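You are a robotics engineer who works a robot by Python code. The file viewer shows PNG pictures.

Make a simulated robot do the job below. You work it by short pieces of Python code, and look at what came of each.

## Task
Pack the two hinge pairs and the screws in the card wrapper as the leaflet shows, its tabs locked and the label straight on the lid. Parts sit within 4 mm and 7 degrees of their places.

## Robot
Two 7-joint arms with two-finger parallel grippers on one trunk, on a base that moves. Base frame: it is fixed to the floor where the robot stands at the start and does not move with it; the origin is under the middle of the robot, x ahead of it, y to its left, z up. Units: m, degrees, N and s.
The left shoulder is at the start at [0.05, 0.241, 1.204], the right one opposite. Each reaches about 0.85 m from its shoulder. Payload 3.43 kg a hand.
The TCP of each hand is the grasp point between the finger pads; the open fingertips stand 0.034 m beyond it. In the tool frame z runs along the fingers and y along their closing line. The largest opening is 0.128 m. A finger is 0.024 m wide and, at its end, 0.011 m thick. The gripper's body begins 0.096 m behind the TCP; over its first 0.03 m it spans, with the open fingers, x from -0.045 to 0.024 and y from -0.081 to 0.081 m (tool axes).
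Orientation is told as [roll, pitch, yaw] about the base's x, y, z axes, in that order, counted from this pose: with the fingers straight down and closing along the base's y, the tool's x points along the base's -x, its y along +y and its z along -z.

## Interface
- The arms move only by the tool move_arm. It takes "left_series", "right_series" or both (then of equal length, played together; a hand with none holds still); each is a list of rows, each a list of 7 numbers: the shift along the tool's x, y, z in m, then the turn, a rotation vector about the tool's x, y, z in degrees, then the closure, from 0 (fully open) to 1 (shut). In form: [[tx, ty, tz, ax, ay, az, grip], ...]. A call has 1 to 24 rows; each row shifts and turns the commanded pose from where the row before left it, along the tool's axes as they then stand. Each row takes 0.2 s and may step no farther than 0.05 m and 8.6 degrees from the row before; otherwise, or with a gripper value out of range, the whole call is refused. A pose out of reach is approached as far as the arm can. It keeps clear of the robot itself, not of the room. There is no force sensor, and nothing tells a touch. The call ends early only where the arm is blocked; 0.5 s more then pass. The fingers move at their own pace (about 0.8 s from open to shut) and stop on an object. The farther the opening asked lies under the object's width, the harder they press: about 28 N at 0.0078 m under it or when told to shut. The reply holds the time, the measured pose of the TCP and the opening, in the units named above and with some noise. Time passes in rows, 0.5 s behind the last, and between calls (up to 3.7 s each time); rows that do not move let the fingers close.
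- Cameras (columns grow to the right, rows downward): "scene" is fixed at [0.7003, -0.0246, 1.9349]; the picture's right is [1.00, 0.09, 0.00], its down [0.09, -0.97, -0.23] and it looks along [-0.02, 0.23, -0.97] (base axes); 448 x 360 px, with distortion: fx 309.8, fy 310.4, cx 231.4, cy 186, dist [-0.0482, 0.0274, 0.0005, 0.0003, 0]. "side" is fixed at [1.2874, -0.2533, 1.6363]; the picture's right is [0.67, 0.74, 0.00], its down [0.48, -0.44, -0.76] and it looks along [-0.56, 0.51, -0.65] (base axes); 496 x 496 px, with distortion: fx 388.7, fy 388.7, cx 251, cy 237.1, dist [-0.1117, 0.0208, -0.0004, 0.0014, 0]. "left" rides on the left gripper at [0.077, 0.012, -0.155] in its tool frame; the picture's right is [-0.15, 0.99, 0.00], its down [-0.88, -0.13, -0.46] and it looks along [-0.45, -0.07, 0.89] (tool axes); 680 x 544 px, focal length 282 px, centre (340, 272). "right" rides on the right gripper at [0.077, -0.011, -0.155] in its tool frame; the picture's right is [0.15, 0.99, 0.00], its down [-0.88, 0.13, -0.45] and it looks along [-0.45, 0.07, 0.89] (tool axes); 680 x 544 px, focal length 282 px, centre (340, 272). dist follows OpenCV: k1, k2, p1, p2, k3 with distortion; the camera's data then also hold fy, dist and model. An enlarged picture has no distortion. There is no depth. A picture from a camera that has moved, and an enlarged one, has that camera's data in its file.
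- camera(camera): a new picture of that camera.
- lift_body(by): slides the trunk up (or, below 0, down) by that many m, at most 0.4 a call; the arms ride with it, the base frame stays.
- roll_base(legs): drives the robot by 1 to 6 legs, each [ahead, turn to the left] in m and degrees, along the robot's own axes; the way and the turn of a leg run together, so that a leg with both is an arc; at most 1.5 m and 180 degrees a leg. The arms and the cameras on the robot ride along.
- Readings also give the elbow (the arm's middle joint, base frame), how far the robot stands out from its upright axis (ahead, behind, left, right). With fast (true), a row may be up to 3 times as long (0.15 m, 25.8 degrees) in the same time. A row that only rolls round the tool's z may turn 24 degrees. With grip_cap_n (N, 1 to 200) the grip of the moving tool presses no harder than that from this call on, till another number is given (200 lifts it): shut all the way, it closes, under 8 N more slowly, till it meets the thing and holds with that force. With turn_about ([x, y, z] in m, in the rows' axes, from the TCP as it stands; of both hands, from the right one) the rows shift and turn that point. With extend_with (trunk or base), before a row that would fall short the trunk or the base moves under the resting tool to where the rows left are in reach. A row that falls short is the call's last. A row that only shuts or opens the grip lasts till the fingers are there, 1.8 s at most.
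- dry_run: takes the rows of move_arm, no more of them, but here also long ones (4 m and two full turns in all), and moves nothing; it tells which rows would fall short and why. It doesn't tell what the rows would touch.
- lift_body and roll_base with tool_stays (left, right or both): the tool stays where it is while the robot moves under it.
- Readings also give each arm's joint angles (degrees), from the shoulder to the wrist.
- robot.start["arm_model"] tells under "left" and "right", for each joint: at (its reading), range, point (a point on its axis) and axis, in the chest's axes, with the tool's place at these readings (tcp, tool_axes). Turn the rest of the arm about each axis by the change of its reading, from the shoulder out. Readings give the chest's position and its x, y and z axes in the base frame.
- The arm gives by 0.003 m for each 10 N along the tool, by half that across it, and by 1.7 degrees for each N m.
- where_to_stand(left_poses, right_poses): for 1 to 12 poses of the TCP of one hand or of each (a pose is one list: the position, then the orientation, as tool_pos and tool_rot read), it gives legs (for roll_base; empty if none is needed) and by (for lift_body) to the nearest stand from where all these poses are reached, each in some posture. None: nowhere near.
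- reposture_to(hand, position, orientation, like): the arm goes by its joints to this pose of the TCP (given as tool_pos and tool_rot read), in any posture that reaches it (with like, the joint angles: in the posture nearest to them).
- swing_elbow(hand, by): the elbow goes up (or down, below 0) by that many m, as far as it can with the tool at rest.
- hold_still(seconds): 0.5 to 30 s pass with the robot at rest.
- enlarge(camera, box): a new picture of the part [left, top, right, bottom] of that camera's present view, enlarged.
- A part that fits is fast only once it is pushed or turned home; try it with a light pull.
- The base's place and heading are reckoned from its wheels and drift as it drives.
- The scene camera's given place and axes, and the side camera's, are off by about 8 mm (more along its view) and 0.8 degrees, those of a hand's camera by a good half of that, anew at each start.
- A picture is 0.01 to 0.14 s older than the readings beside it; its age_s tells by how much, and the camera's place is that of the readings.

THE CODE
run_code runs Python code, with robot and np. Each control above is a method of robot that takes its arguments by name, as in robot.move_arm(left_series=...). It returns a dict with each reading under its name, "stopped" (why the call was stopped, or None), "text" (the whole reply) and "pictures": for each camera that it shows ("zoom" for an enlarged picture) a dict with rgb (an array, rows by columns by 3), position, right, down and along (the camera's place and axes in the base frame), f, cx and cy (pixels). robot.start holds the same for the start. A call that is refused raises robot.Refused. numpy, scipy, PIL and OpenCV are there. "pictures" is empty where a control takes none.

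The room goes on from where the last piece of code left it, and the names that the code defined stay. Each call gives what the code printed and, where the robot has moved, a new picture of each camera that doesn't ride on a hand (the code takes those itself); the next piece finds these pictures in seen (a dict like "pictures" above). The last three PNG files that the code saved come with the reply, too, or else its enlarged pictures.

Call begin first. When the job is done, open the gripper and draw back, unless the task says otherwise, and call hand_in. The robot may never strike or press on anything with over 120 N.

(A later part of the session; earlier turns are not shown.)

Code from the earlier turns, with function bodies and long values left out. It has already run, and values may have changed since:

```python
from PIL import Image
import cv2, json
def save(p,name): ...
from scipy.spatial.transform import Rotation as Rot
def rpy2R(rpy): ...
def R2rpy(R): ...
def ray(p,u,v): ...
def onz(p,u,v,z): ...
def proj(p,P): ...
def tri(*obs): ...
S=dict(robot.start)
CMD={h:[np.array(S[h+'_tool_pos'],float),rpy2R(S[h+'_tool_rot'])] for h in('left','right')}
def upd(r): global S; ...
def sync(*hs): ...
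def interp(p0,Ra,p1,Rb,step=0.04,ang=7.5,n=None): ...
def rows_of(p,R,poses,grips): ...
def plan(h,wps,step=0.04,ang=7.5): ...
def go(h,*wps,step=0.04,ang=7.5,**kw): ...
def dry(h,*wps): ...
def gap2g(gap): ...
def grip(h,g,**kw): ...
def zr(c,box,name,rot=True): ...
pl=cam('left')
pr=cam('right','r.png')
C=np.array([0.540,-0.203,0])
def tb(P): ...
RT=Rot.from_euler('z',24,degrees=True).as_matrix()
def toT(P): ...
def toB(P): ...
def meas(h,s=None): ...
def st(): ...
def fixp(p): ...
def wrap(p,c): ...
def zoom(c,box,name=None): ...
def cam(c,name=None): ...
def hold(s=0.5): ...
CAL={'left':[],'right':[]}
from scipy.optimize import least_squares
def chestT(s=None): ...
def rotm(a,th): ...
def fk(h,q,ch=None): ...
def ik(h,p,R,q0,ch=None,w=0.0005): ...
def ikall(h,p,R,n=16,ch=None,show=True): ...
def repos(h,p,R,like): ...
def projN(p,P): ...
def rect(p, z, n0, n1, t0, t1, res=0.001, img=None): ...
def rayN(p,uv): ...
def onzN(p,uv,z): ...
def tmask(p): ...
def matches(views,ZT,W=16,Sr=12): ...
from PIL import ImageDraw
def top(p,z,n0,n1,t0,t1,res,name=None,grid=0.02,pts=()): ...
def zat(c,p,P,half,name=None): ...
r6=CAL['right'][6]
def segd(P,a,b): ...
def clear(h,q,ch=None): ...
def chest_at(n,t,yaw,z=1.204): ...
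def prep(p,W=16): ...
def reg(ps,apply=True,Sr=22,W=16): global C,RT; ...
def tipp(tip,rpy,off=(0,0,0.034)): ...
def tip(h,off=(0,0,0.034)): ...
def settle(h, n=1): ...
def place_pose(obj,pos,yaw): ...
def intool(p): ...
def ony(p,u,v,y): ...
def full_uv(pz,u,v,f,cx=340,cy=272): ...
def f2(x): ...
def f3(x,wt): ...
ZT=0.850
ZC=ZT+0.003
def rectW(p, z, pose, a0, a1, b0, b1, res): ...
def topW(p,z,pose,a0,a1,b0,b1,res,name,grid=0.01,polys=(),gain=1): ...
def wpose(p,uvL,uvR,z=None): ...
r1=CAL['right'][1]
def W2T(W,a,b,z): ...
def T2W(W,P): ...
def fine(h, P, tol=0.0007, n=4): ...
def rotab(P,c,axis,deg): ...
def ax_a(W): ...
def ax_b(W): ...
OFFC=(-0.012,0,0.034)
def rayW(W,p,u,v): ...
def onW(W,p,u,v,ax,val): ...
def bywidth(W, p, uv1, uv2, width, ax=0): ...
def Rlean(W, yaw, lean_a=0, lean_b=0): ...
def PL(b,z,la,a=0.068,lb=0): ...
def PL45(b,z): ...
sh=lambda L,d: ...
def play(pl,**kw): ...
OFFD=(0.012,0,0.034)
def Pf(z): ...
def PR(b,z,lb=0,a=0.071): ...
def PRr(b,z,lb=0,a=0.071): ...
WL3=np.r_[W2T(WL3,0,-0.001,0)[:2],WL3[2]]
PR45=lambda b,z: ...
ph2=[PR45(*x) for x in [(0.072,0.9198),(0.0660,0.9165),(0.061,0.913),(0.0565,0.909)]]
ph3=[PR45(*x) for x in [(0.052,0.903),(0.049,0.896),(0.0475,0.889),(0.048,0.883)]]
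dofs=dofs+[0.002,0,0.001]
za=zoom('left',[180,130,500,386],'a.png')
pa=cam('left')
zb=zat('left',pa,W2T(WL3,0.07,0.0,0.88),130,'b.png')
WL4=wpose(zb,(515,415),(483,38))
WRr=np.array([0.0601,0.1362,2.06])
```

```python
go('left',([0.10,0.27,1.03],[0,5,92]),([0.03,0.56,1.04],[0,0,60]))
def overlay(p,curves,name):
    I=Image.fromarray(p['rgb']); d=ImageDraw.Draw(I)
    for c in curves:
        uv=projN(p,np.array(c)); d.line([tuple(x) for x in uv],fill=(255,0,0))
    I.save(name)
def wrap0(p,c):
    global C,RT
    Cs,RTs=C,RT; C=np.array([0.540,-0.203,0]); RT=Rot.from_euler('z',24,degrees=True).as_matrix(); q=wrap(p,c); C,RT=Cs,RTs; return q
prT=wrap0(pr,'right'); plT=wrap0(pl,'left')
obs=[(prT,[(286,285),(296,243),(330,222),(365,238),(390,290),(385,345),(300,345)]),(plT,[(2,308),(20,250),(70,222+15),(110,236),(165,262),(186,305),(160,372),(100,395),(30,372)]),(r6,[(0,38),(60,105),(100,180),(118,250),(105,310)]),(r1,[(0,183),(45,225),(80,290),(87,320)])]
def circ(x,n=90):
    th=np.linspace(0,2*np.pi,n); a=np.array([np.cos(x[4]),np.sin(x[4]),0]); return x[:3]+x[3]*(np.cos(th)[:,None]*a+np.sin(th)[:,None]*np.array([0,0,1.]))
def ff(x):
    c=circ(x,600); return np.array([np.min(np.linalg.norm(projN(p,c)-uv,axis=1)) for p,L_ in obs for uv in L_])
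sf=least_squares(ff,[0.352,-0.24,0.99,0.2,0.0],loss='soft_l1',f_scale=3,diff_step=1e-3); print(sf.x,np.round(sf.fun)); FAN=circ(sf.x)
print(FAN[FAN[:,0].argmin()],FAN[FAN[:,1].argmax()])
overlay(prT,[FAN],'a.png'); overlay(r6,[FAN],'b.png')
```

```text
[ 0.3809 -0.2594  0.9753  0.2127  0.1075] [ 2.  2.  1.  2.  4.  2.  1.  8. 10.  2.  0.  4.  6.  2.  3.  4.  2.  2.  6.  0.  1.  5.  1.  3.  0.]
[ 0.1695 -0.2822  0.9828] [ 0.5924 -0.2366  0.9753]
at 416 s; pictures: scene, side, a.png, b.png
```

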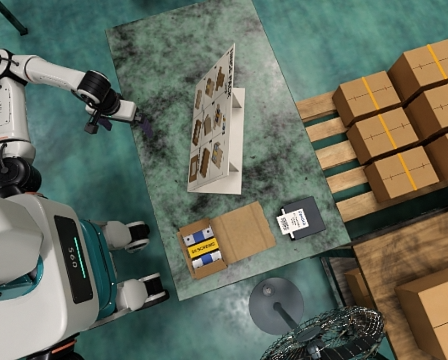

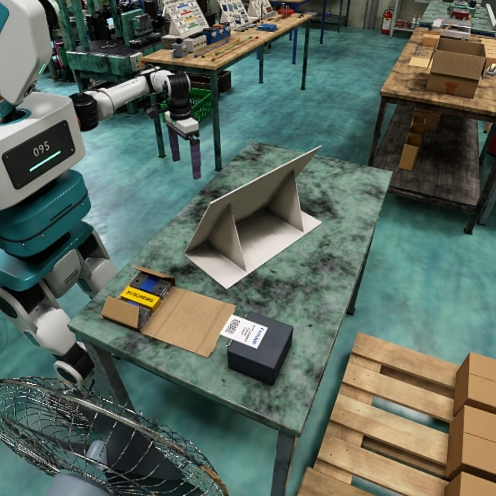

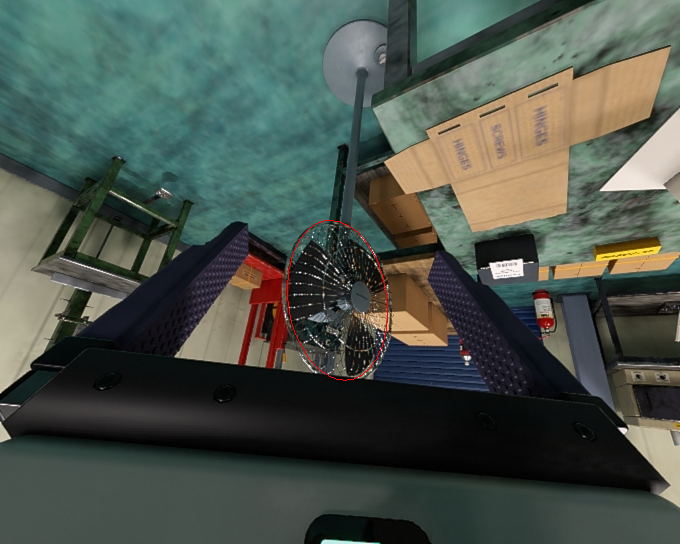

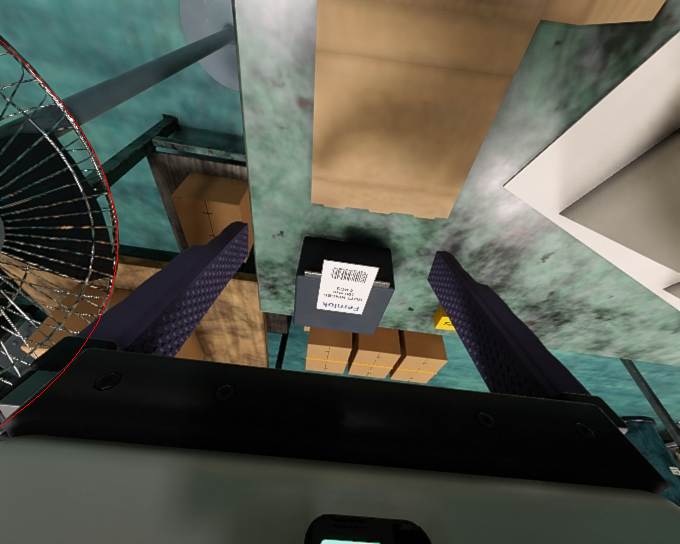

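```python
go('right',([0.10,-0.05,1.05],[0,0,-10]),([0.22,0.10,1.05],[0,0,0]))
r=upd(robot.roll_base(legs=[[0,25]],tool_stays='right')); sync(); hold(0.5); st()
go('right',([0.30,0.16,1.02],[0,0,2])); hold(0.5)
pa=cam('right','a.png'); reg([pa]); sync(); pa=cam('right')
za=zat('right',pa,[0.28,0.15,ZT],190)
topW(za,ZC,WL4,0.08,0.36,-0.12,0.12,0.0003,'b.png'); st()
```

```text
left [-0.1604  0.6608  1.037 ] [-0.   0.1 85.9] gap 0.1281 err mm [-0.1  0.2 -0.1] deg [0. 0. 0.] J [ 78  86 -62 129 -81 102 -77] elb [-0.45  0.73  1.21]
right [0.2247 0.108  1.052 ] [ 0.2 -0.1  0.9] gap 0.0 err mm [-0.1  0.  -0.1] deg [-0.   0.1 -0. ] J [  94   64  -80  111  -83  102 -106] elb [ 0.13 -0.17  1.22]
t 423.8 chest [-0.2821  0.1946  1.2059] stopped None
reg n 214 inl 124 shift mm [-0.7864 -1.5895] yaw -0.5728252931341911 median shift [ 1.8027 -4.6152] span [0.126 0.084] [0.51  0.408]
left [-0.1546  0.6607  1.0371] [-0.   0.1 85.3] gap 0.1281 err mm [0. 0. 0.] deg [0. 0. 0.] J [ 78  86 -62 129 -81 102 -77] elb [-0.44  0.73  1.21]
right [0.3018 0.1552 1.0186] [0.  0.2 1.2] gap 0.0 err mm [0. 0. 0.] deg [0. 0. 0.] J [  90   50  -82   90  -90   98 -116] elb [ 0.16 -0.11  1.21]
t 425.4 chest [-0.2811  0.1958  1.2059] stopped None
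at 425 s; pictures: scene, side, a.png, b.png
```

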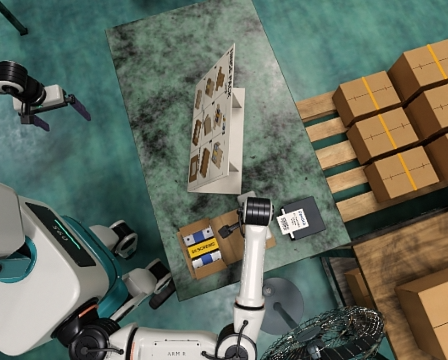

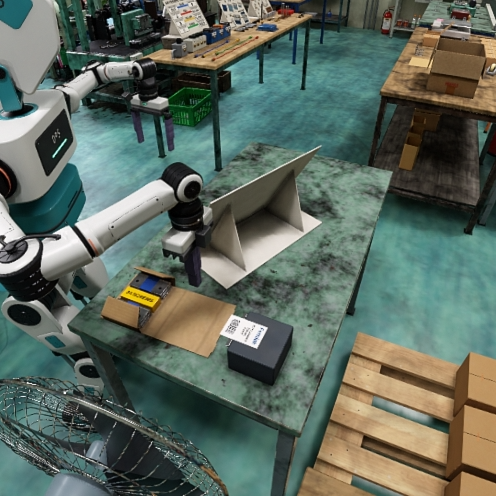

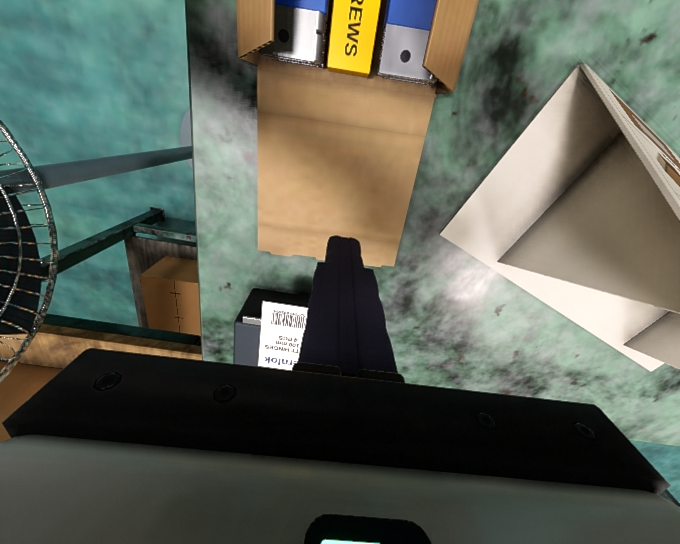

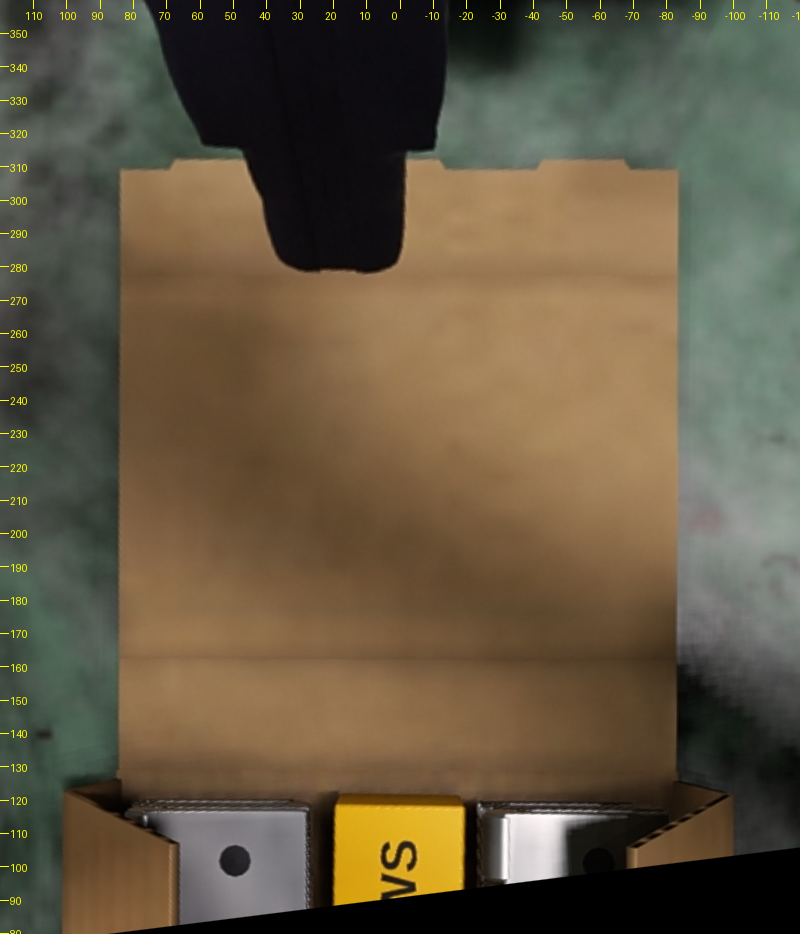

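```python
W=WL4.copy()
def PD(a,z,b=0.048,la=0): return tipp(W2T(W,a,b,z),Rlean(W,0,la,0),off=OFFD)
def touch(h,off,z0=0.8505,step=0.001,n=14,thr=0.0016):
    hold(0.5); e0=(meas(h)[0]-CMD[h][0])[2]; zs=[tip(h,off)[2]]
    for i in range(n):
        go(h,(CMD[h][0]+[0,0,-step],None)); hold(0.5); zs.append(tip(h,off)[2])
        if zs[-1]<z0+0.0006 and zs[-2]-zs[-1]<0.0004: break
    print('touch',np.array(zs),'over',(meas(h)[0]-CMD[h][0])[2]-e0)
r=dry('right',PD(0.319,0.96),PD(0.319,0.85),PD(0.27,0.97),PD(0.2,1.02),PD(0.12,1.025))
go('right',PD(0.319,0.96)); go('right',PD(0.318,0.87),step=0.025); print(fine('right',PD(0.317,0.854),n=3)); dofs=CMD['right'][0]-PD(0.317,0.854)[0]
touch('right',OFFD); print(T2W(W,tip('right',OFFD)),(meas('right')[0]-CMD['right'][0])*1000,dofs)
za=zoom('right',[260,170,420,298],'a.png'); zoom('side',[180,270,280,370],'b.png'); st()
```

```text
every row is in reach
[0.9 1.3 1. ]
touch [0.8551 0.8533 0.8527 0.8517 0.851  0.8506 0.8502] over 0.0011999999999999789
[0.3177 0.0489 0.8502] [-1.6468  0.4823  3.08  ] [ 0.0025  0.0003 -0.0009]
left [-0.1547  0.6607  1.037 ] [-0.   0.1 85.3] gap 0.1281 err mm [-0.1  0.  -0.1] deg [0. 0. 0.] J [ 78  86 -62 129 -81 102 -77] elb [-0.44  0.73  1.21]
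right [0.3875 0.1964 0.8842] [0.2 0.2 2.2] gap 0.0 err mm [-1.6  0.5  3.1] deg [ 0.2 -0.3  0.2] J [  79   32  -86   54  -96   84 -134] elb [ 0.18 -0.01  1.15]
t 438.1 chest [-0.2812  0.1959  1.2059] stopped None
at 438 s; pictures: scene, side, a.png, b.png
```

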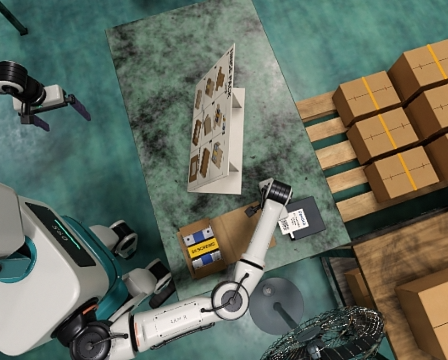

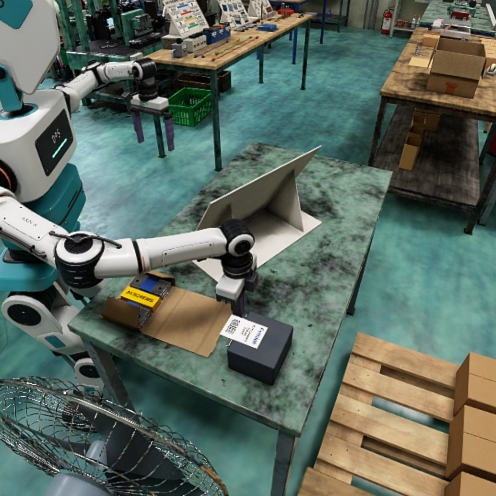

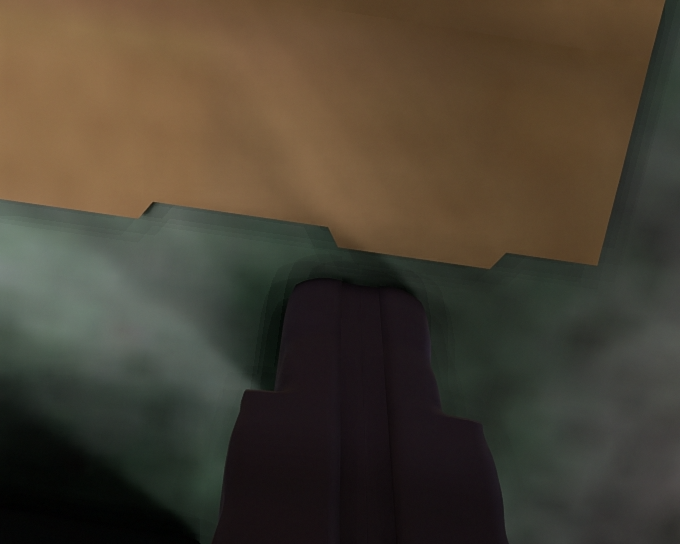

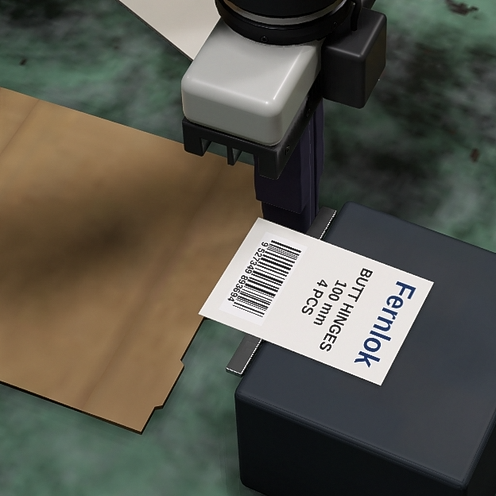

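```python
print(T2W(W,onz(za,338,247,ZC)),T2W(W,onz(za,490,268,ZC)))
base=CMD['right'][0]-PD(0.3177,0.8502)[0]+[0,0,0.0006]
def PDs(a,z,b=0.048): 
    p,R=PD(a,z,b); return (p+base,CMD['right'][1])
go('right',PDs(0.314,0.8502),PDs(0.312,0.8502),PDs(0.3098,0.8502)); hold(0.5); print(T2W(W,tip('right',OFFD)))
zb=zoom('right',[260,170,420,298],'a.png')
def lidarc(d,r): return PDs(0.1285+r*np.cos(np.radians(d)),0.8502+r*np.sin(np.radians(d)))
go('right',lidarc(1,0.1808),lidarc(2.5,0.1805),lidarc(5,0.180),lidarc(8,0.1795),lidarc(12,0.179)); print(T2W(W,tip('right',OFFD)))
zc=zoom('right',[260,170,420,298],'b.png'); zoom('side',[100,250,280,380],'c.png')
```

```text
[0.3127 0.0453 0.853 ] [0.3125 0.0696 0.853 ]
[0.3122 0.0491 0.8501]
[0.3035 0.0488 0.8864]
at 441 s; pictures: scene, side, a.png, b.png, c.png
```

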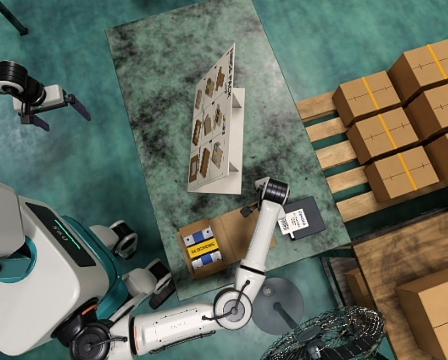

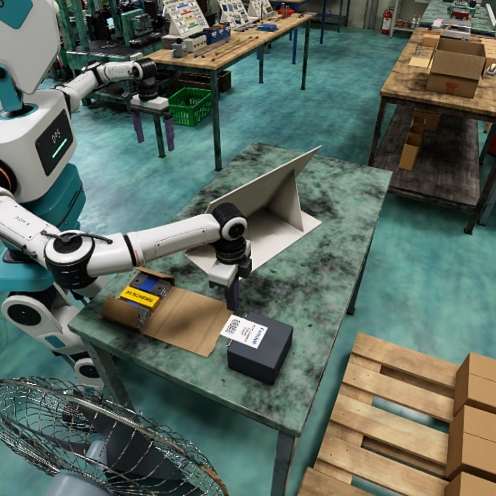

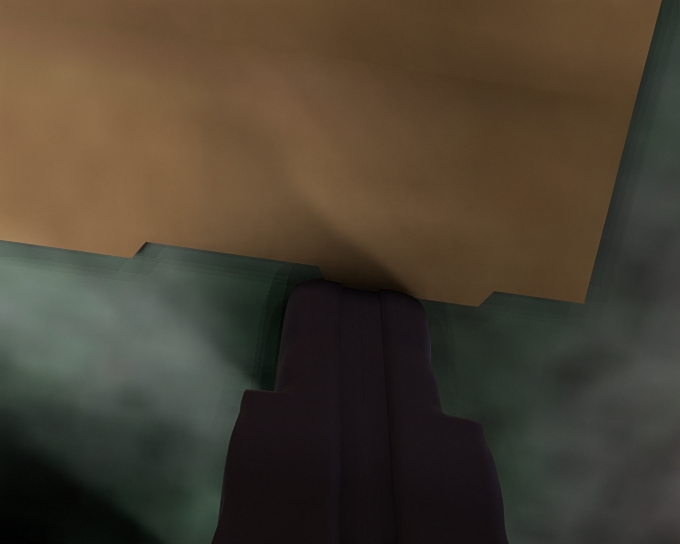

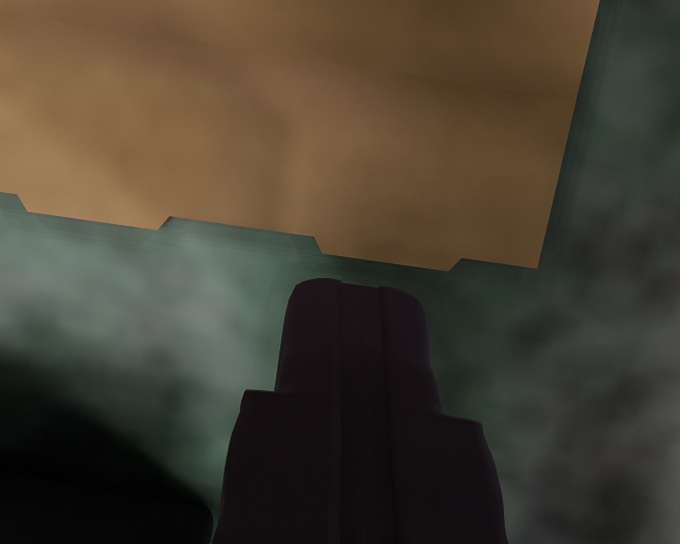

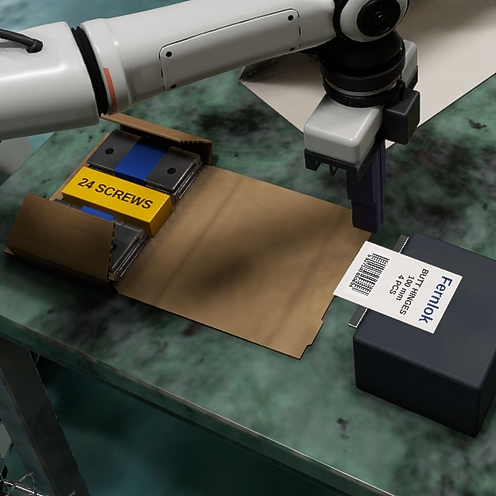

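```python
print('contact',T2W(W,onz(zb,479,306,ZC)),T2W(W,onz(zb,584,303,ZC)),T2W(W,onz(zb,133,257,ZC)))
print('before',T2W(W,onz(za,490,268,ZC)),T2W(W,onz(za,598,265,ZC)),T2W(W,onz(za,141,217,ZC)))
print('after',T2W(W,onz(zc,450,271,ZC)),T2W(W,onz(zc,538,268,ZC)),T2W(W,onz(zc,158,229,ZC)))
```

```text
contact [0.3129 0.0699 0.853 ] [0.3099 0.0864 0.853 ] [0.3129 0.0143 0.853 ]
before [0.3125 0.0696 0.853 ] [0.3095 0.0863 0.853 ] [0.3125 0.0143 0.853 ]
after [0.3126 0.0703 0.853 ] [0.3096 0.0868 0.853 ] [0.3125 0.0146 0.853 ]
at 441 s; pictures: none, as the robot has not moved
```

```python
go('right',PDs(0.318,0.886),PDs(0.318,0.86),step=0.015); print(fine('right',PD(0.317,0.853,b=0.053),n=3))
touch('right',OFFD); print(T2W(W,tip('right',OFFD)),(meas('right')[0]-CMD['right'][0])*1000)
def lidedge(z):
    # a of the lid's far edge, read between the tabs
    im=rectW(z,ZC,W,0.29,0.325,0.016,0.026,0.0001).astype(float); v=(im[...,0]-im[...,2]).mean(1); th=(v[:20].mean()+v[-20:].mean())/2
    return 0.325-0.0001*np.argmax(v>th)
for i in range(8):
    go('right',(CMD['right'][0]-ax_a(W)*0.002,None)); hold(0.5); z_=zoom('right',[260,170,420,298]); e=lidedge(z_)
    print(T2W(W,tip('right',OFFD)),round(e,4),(meas('right')[0]-CMD['right'][0])*1000)
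    if e<0.3083 or T2W(W,tip('right',OFFD))[0]<0.306: break
save(z_,'a.png')
```

```text
[-0.1  0.5  0.5]
touch [0.8535 0.8527 0.8522 0.8511 0.8508] over 0.0013000000000000789
[0.3164 0.0519 0.8508] [-3.1824 -0.7555  2.84  ]
[0.3156 0.0537 0.8499] 0.3074 [-2.0189  1.1202  1.94  ]
at 449 s; pictures: scene, side, a.png
```

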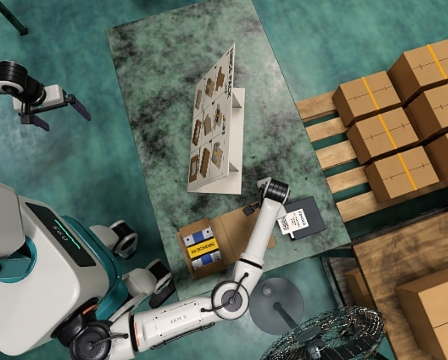

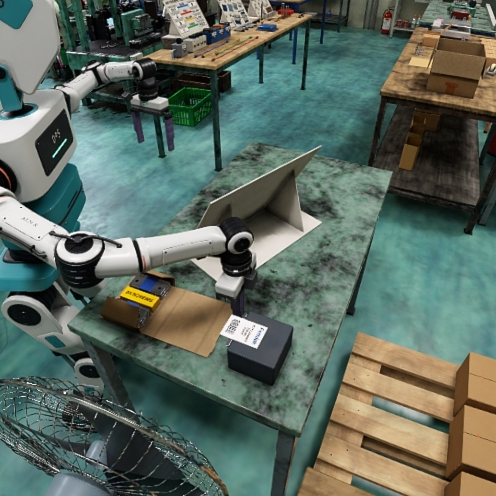

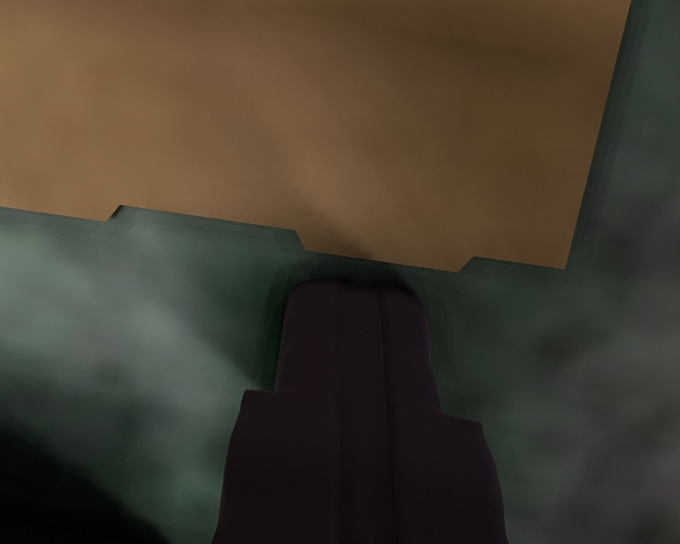

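```python
def lidedge(z):
    im=rectW(z,ZC,W,0.285,0.325,0.074,0.082,0.0001).astype(float); v=cv2.GaussianBlur((im[...,0]-im[...,1]).mean(1)[:,None],(1,9),0)[:,0]
    return 0.325-0.0001*(np.argmax(np.diff(v))+0.5)
e0=lidedge(z_); print(e0)
for i in range(6):
    go('right',(CMD['right'][0]-ax_a(W)*0.002,None)); hold(0.5); z_=zoom('right',[260,170,420,298]); e=lidedge(z_)
    print(T2W(W,tip('right',OFFD)),round(e,4),(meas('right')[0]-CMD['right'][0])*1000)
    if e<e0-0.0012 or T2W(W,tip('right',OFFD))[0]<0.306: break
save(z_,'a.png'); zoom('side',[190,280,260,350],'b.png')
```

```text
0.30755
[0.3139 0.0532 0.85  ] 0.3082 [-1.698   0.6337  2.04  ]
[0.3126 0.0527 0.8505] 0.3084 [-1.0625  0.1154  2.54  ]
[0.3108 0.0541 0.8497] 0.3083 [-0.8655  1.5485  1.74  ]
[0.3106 0.0542 0.8499] 0.3086 [0.6862 1.6051 2.04  ]
[0.3088 0.0543 0.8503] 0.306 [0.8063 1.6474 2.44  ]
at 455 s; pictures: scene, side, a.png, b.png
```

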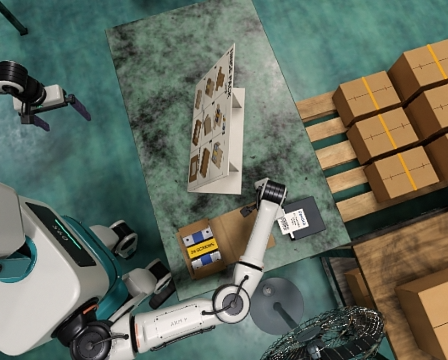

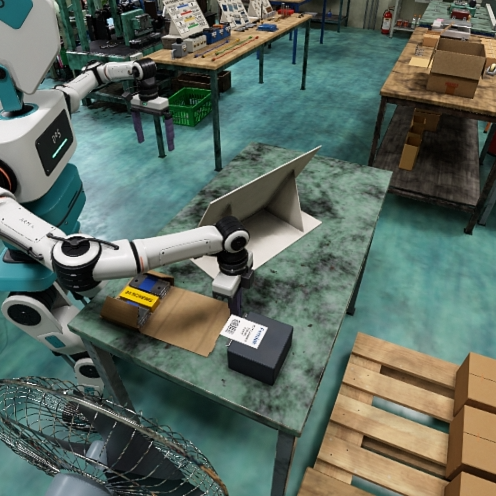

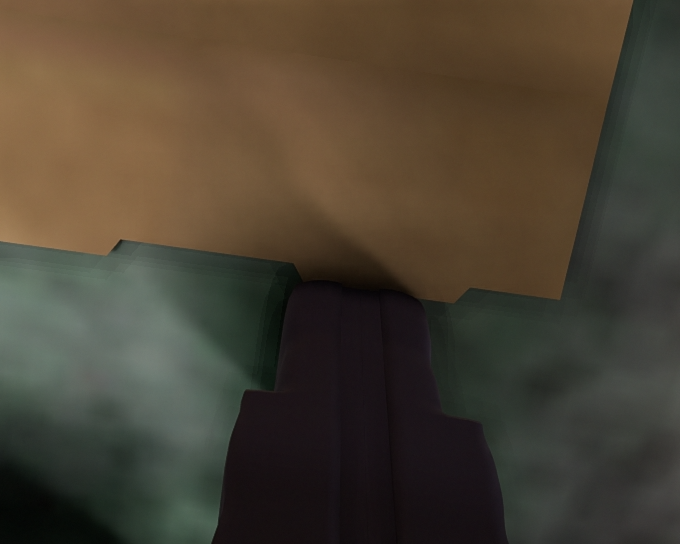

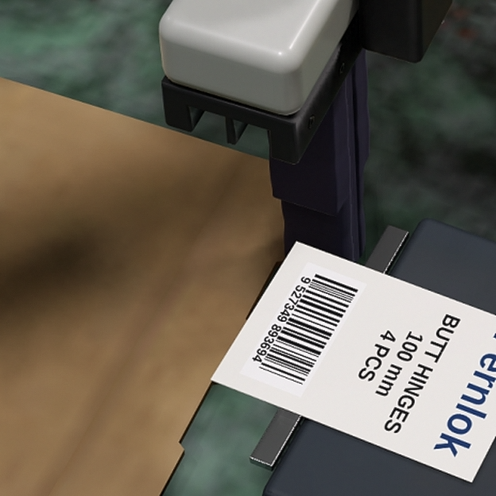

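```python
Pst=(CMD['right'][0].copy(),CMD['right'][1].copy())
rel=lambda da,dz:(Pst[0]+ax_a(W)*da*0.001+[0,0,dz*0.001],Pst[1])
go('right',*[rel(*x) for x in [(-1,1.5),(-2.2,4),(-3.2,8),(-4.7,16),(-7,25),(-11,38)]]); print(T2W(W,tip('right',OFFD)))
zc=zoom('right',[260,170,420,298],'b.png'); zoom('side',[100,250,280,380],'c.png')
```

```text
[0.293  0.0526 0.8886]
at 456 s; pictures: scene, side, b.png, c.png
```

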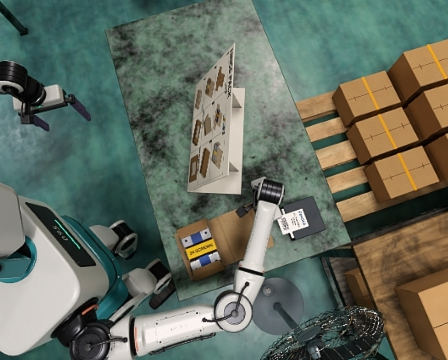

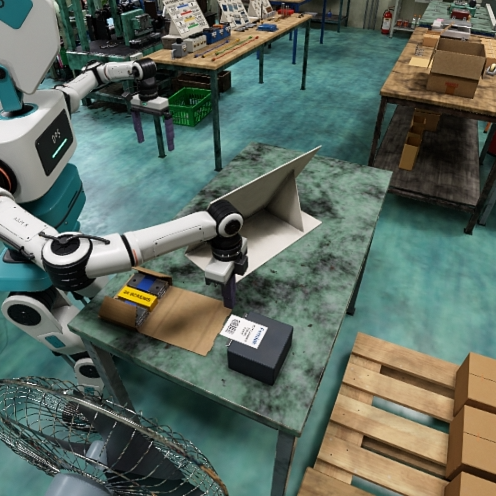

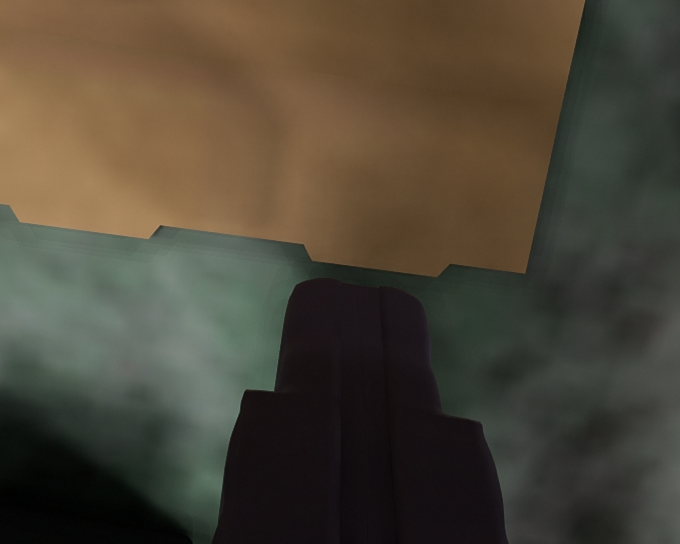

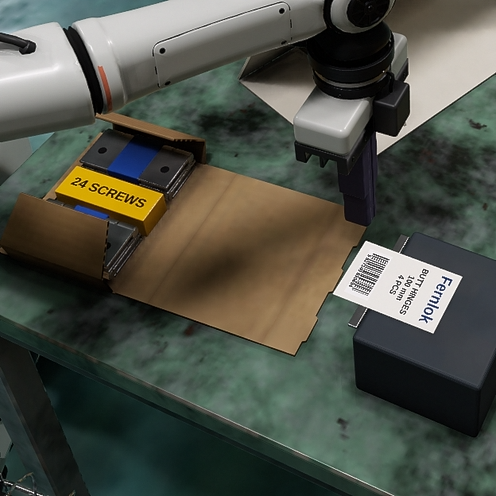

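```python
print('after',T2W(W,onz(zc,438,277,ZC)),T2W(W,onz(zc,526,273,ZC)),T2W(W,onz(zc,149,239,ZC)))
w=[([0.32,0.12,1.0],[0,0,0]),([0.29,0.09,1.0],[0,0,-90]),([0.28,0.09,1.0],[0,0,-180]),([0.28,0.13,1.0],[0,0,-268])]
OFFP=(0,-0.064,0.034)
def PP(a,z,b=0.053,la=-2.5): return tipp(W2T(W,a,b,z),Rlean(W,90,la,0),off=OFFP)
print(PP(0.31,0.85)[0])
r=dry('right',*w,PP(0.31,0.93),PP(0.31,0.85),PP(0.28,0.95),PP(0.2,1.01))
if 'every row' in r['text']:
    go('right',*w); grip('right',0); hold(0.5); st()
    pa=cam('right','a.png'); topW(pa,ZC,W,-0.03,0.36,-0.14,0.14,0.0005,'b.png')
```

```text
after [0.3038 0.0696 0.853 ] [0.3005 0.0861 0.853 ] [0.3046 0.0141 0.853 ]
[0.3051 0.1976 0.8868]
every row is in reach
left [-0.1546  0.6602  1.0373] [-0.   0.1 85.3] gap 0.1281 err mm [-0.  -0.5  0.2] deg [0. 0. 0.] J [ 75  86 -60 129 -81 102 -77] elb [-0.44  0.73  1.21]
right [0.2789 0.1302 1.0019] [ 0.   0.  92.2] gap 0.1279 err mm [-1.1  0.2  1.9] deg [0.  0.  0.2] J [ 88  56 -82  98 -90  97 156] elb [ 0.15 -0.14  1.2 ]
t 467.3 chest [-0.2801  0.1963  1.2068] stopped None
at 467 s; pictures: scene, side, a.png, b.png
```

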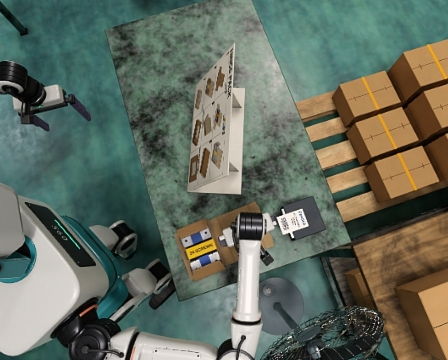

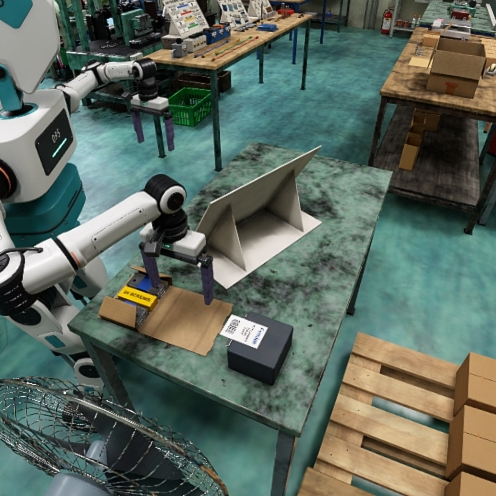

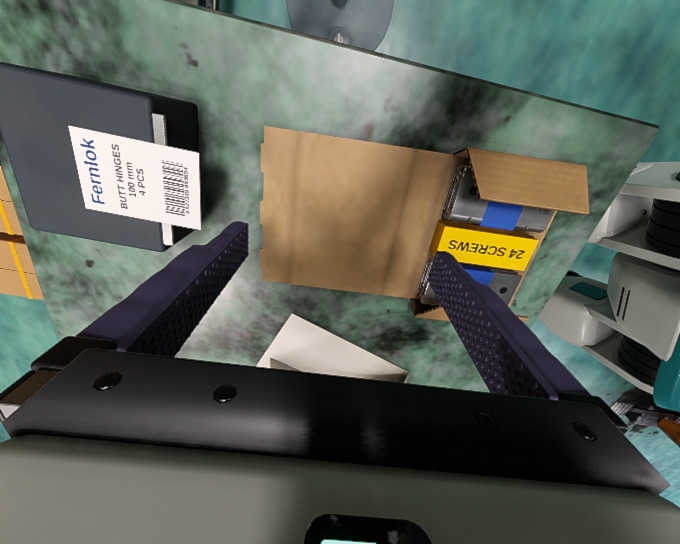

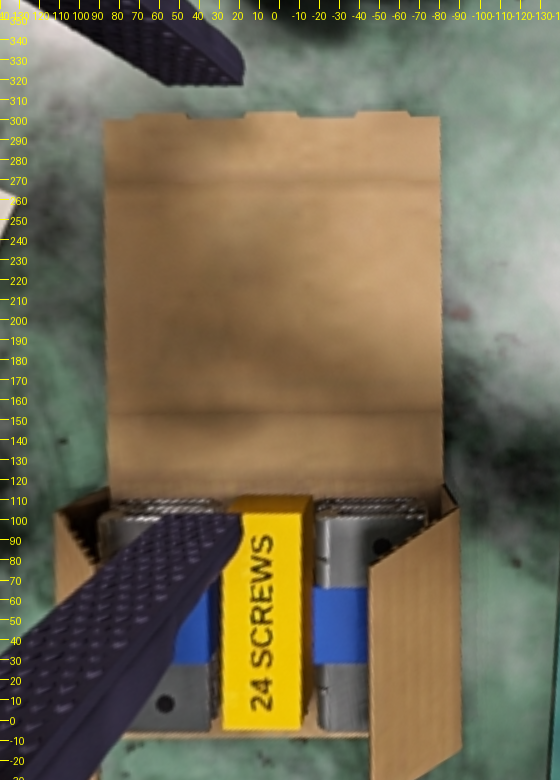

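```python
W=np.r_[W2T(W,-0.0093,0.0013,0)[:2],W[2]+0.35]
go('right',PP(0.319,0.93,b=0.055)); go('right',PP(0.318,0.87,b=0.055),step=0.025); print(fine('right',PP(0.317,0.853,b=0.055),n=3))
touch('right',OFFP); print(T2W(W,tip('right',OFFP)),(meas('right')[0]-CMD['right'][0])*1000)
def lidedge(z):
    im=rectW(z,ZC,W,0.28,0.325,0.018,0.036,0.0001).astype(float); v=cv2.GaussianBlur((im[...,0]-im[...,1]).mean(1)[:,None],(1,9),0)[:,0]
    return 0.325-0.0001*(np.argmax(np.diff(v))+0.5)
BX=[190,140,350,268]
z_=zoom('right',BX,'a.png'); e0=lidedge(z_); print(e0)
for i in range(7):
    go('right',(CMD['right'][0]-ax_a(W)*0.002,None)); hold(0.5); z_=zoom('right',BX); e=lidedge(z_)
    print(T2W(W,tip('right',OFFP)),round(e,4),(meas('right')[0]-CMD['right'][0])*1000,S['right_finger_gap'])
    if e<e0-0.0008 or T2W(W,tip('right',OFFP))[0]<0.308: break
save(z_,'b.png')
```

```text
[0.2 1.3 0.9]
touch [0.8537 0.8521 0.8515 0.8493 0.8493] over -0.0004999999999999449
[0.3169 0.0553 0.8493] [-2.1991 -0.7075  1.9584]
0.30945
[0.3154 0.0553 0.8487] 0.3102 [-1.9883 -0.6939  0.8584] 0.1282
[0.3139 0.0546 0.8513] 0.3104 [-1.4671 -1.6971  3.3584] 0.1282
[0.3135 0.0549 0.8501] 0.3093 [ 0.0658 -1.1814  2.1584] 0.1282
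[0.3115 0.0551 0.8505] 0.3088 [ 0.0439 -0.9537  2.4584] 0.1282
[0.3087 0.0571 0.8514] 0.3067 [-0.6215  0.7694  3.6584] 0.1282
at 482 s; pictures: scene, side, a.png, b.png
```

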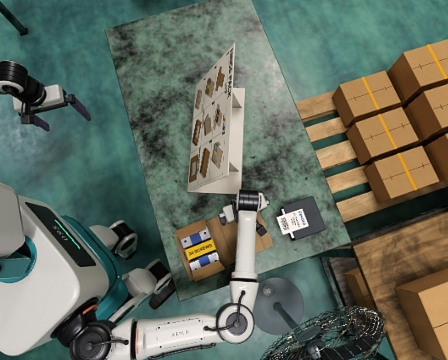

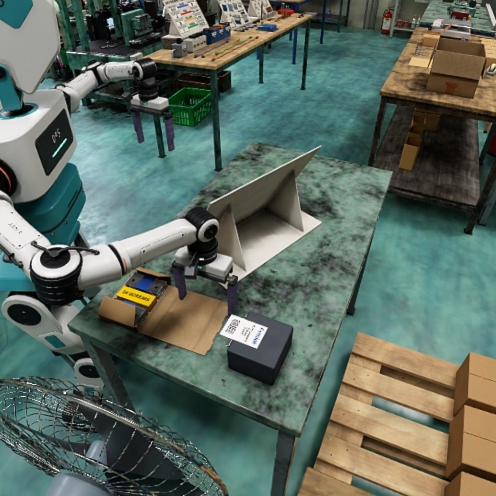

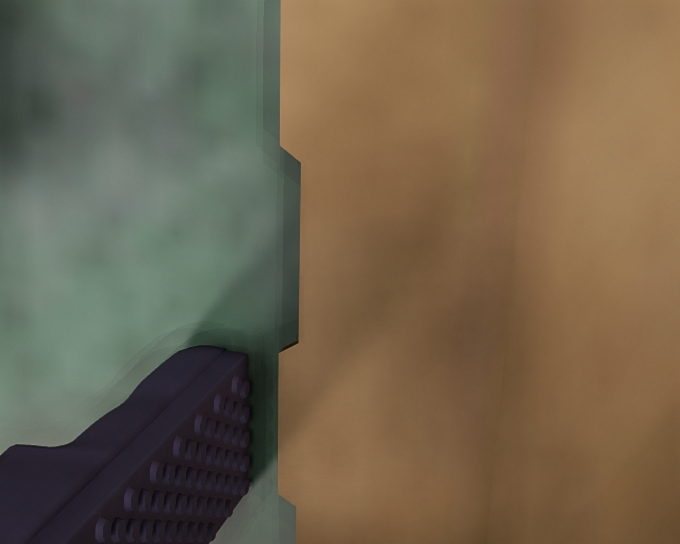

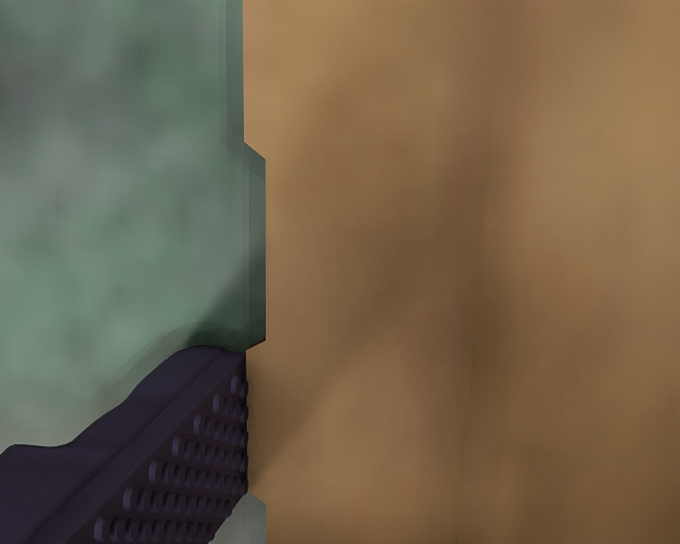

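```python
Pst=(CMD['right'][0].copy(),CMD['right'][1].copy())
ims=[]
for x in [(-1,2),(-2,5),(-3,9),(-4.2,15)]:
    go('right',rel(*x)); z_=zoom('right',BX); ims.append(z_['rgb'][270:540,150:400]); print(T2W(W,tip('right',OFFP)),(meas('right')[0]-CMD['right'][0])*1000)
Image.fromarray(np.hstack(ims)).save('a.png'); zoom('side',[150,270,270,390],'b.png')
```

```text
[0.3073 0.0573 0.8505] [-1.0131  0.89    0.8584]
[0.3058 0.057  0.8533] [-1.4776  0.6047  0.6584]
[0.3058 0.0569 0.8575] [-0.3873  0.6073  0.9584]
[0.3024 0.0581 0.8647] [-2.636   1.7708  2.1584]
at 484 s; pictures: scene, side, a.png, b.png
```

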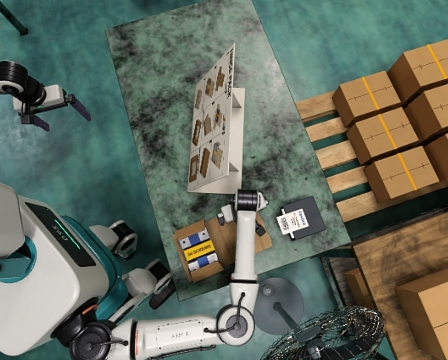

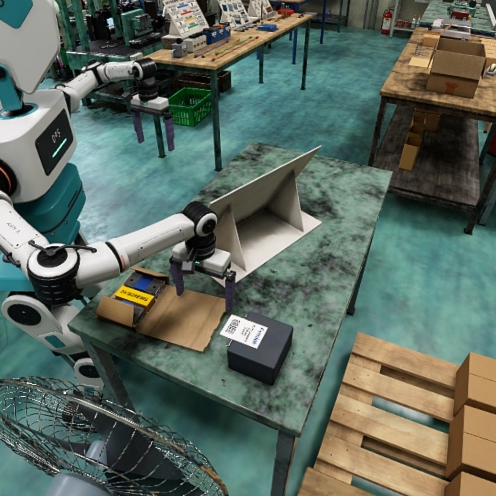

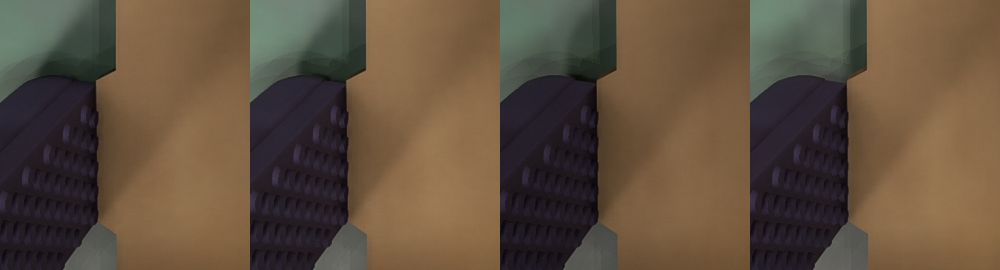

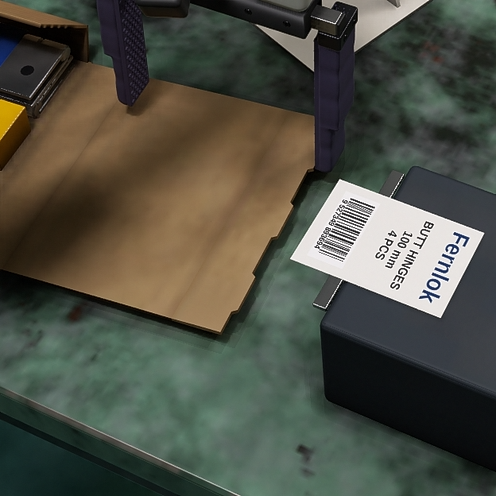

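```python
pa=cam('right','a.png'); za=zoom('right',[200,20,560,308],'b.png')
topW(za,ZC,W,0.06,0.33,-0.11,0.11,0.0003,'c.png')
```

```text
at 484 s; pictures: a.png, b.png, c.png
```

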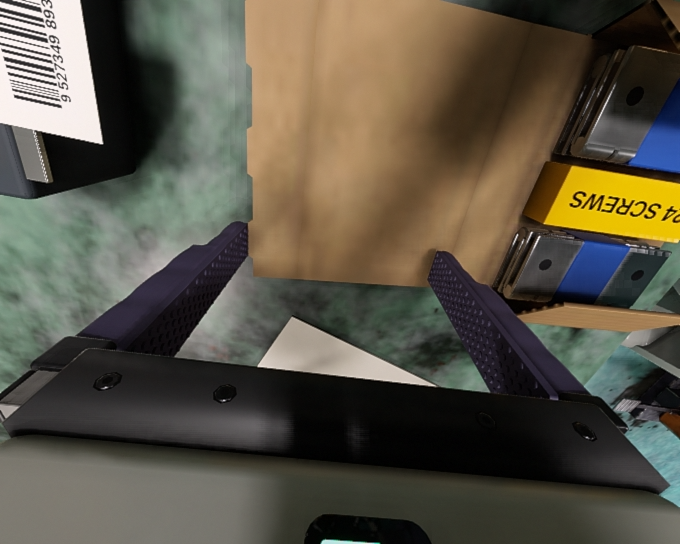

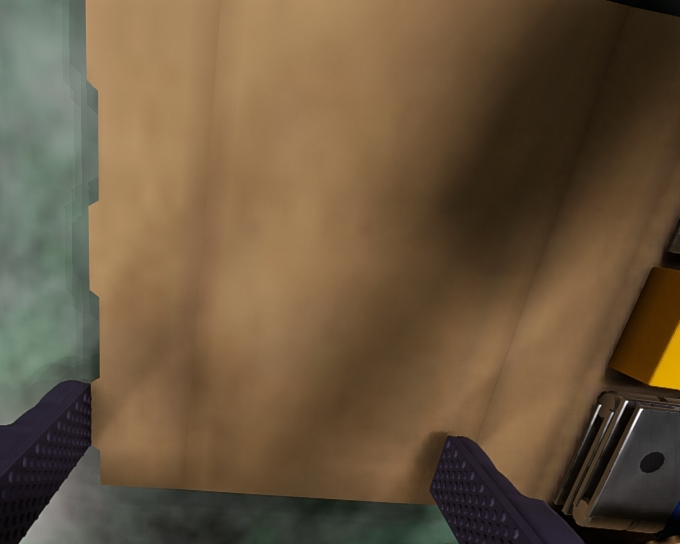

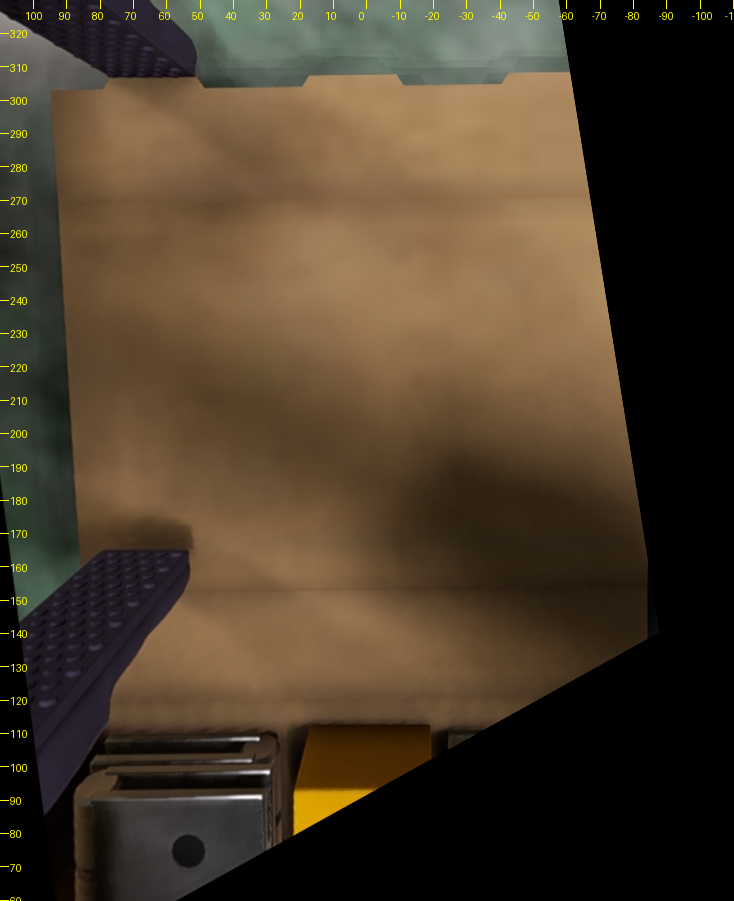

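```python
W=np.r_[W2T(W,-0.0095,0.0005,0)[:2],W[2]+0.3]
cur=T2W(W,tip('right',OFFP)); print(cur)
base=CMD['right'][0]-W2T(W,*cur); Rc=CMD['right'][1].copy()
def lidarc(d,r): return (W2T(W,0.1285+r*np.cos(np.radians(d)),cur[1],0.8497+r*np.sin(np.radians(d)))+base,Rc)
ims=[]
for seg in [[(6.5,0.1832),(9,0.1824),(12,0.1816)],[(16,0.1808),(20,0.180)],[(25,0.179),(30,0.178)]]:
    go('right',*[lidarc(*x) for x in seg]); z_=zoom('right',BX); ims.append(z_['rgb'][270:540,150:400]); print(T2W(W,tip('right',OFFP)),(meas('right')[0]-CMD['right'][0])*1000)
Image.fromarray(np.hstack(ims)).save('a.png'); zoom('side',[90,230,270,390],'b.png')
```

```text
[0.3122 0.056  0.8647]
[0.3074 0.0554 0.8872] [-1.437   1.4194  1.6517]
[0.2966 0.0532 0.9091] [-3.4189 -0.7009  0.2448]
[0.2807 0.0528 0.9372] [-4.4528 -1.4341  0.6085]
at 487 s; pictures: scene, side, a.png, b.png
```

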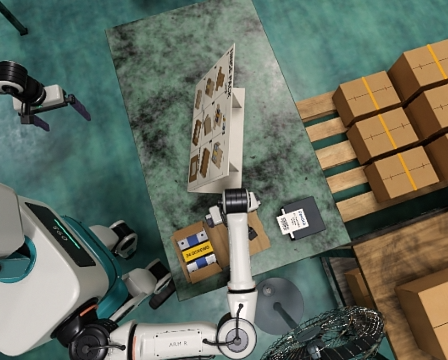

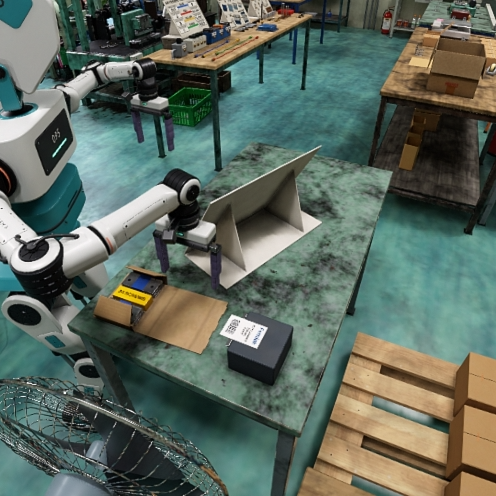

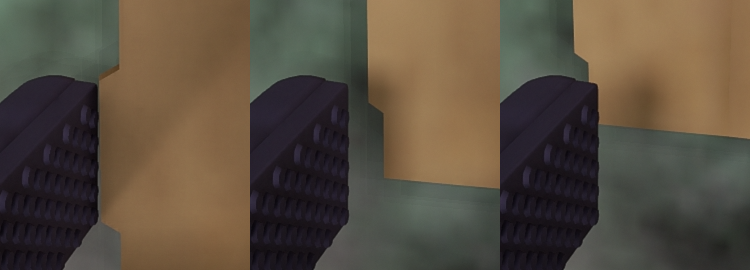

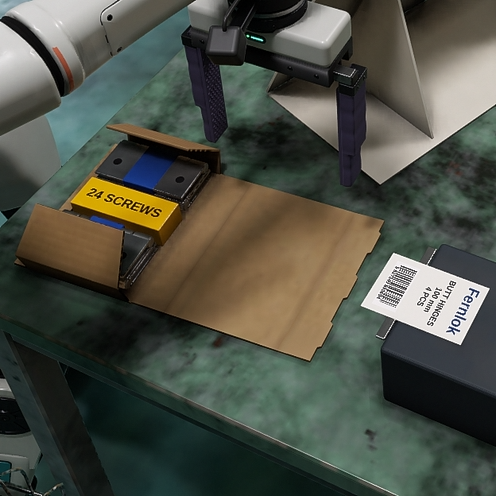

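```python
go('right',(CMD['right'][0]+[0,0,0.03],None),([0.28,0.10,1.0],[0,0,92]),([0.28,0.09,1.0],[0,0,180]),([0.28,0.09,1.0],[0,0,270]),([0.24,0.13,1.03],[0,0,360])); hold(0.5); st()
pa=cam('right','a.png'); topW(pa,ZC,W,-0.05,0.36,-0.16,0.16,0.0005,'b.png'); print(W)
```

```text
left [-0.1546  0.6602  1.0372] [-0.   0.1 85.3] gap 0.1281 err mm [-0.  -0.5  0.1] deg [0. 0. 0.] J [ 74  86 -60 129 -82 102 -78] elb [-0.44  0.73  1.21]
right [0.2377 0.1299 1.0317] [-0.2 -0.3  0.4] gap 0.1278 err mm [-2.3 -0.1  1.7] deg [-0.2 -0.3  0.4] J [  89   58  -78  107  -88  101 -105] elb [ 0.14 -0.15  1.21]
t 496.9 chest [-0.2809  0.1965  1.2112] stopped None
[0.0409 0.1363 2.7998]
at 497 s; pictures: scene, side, a.png, b.png
```

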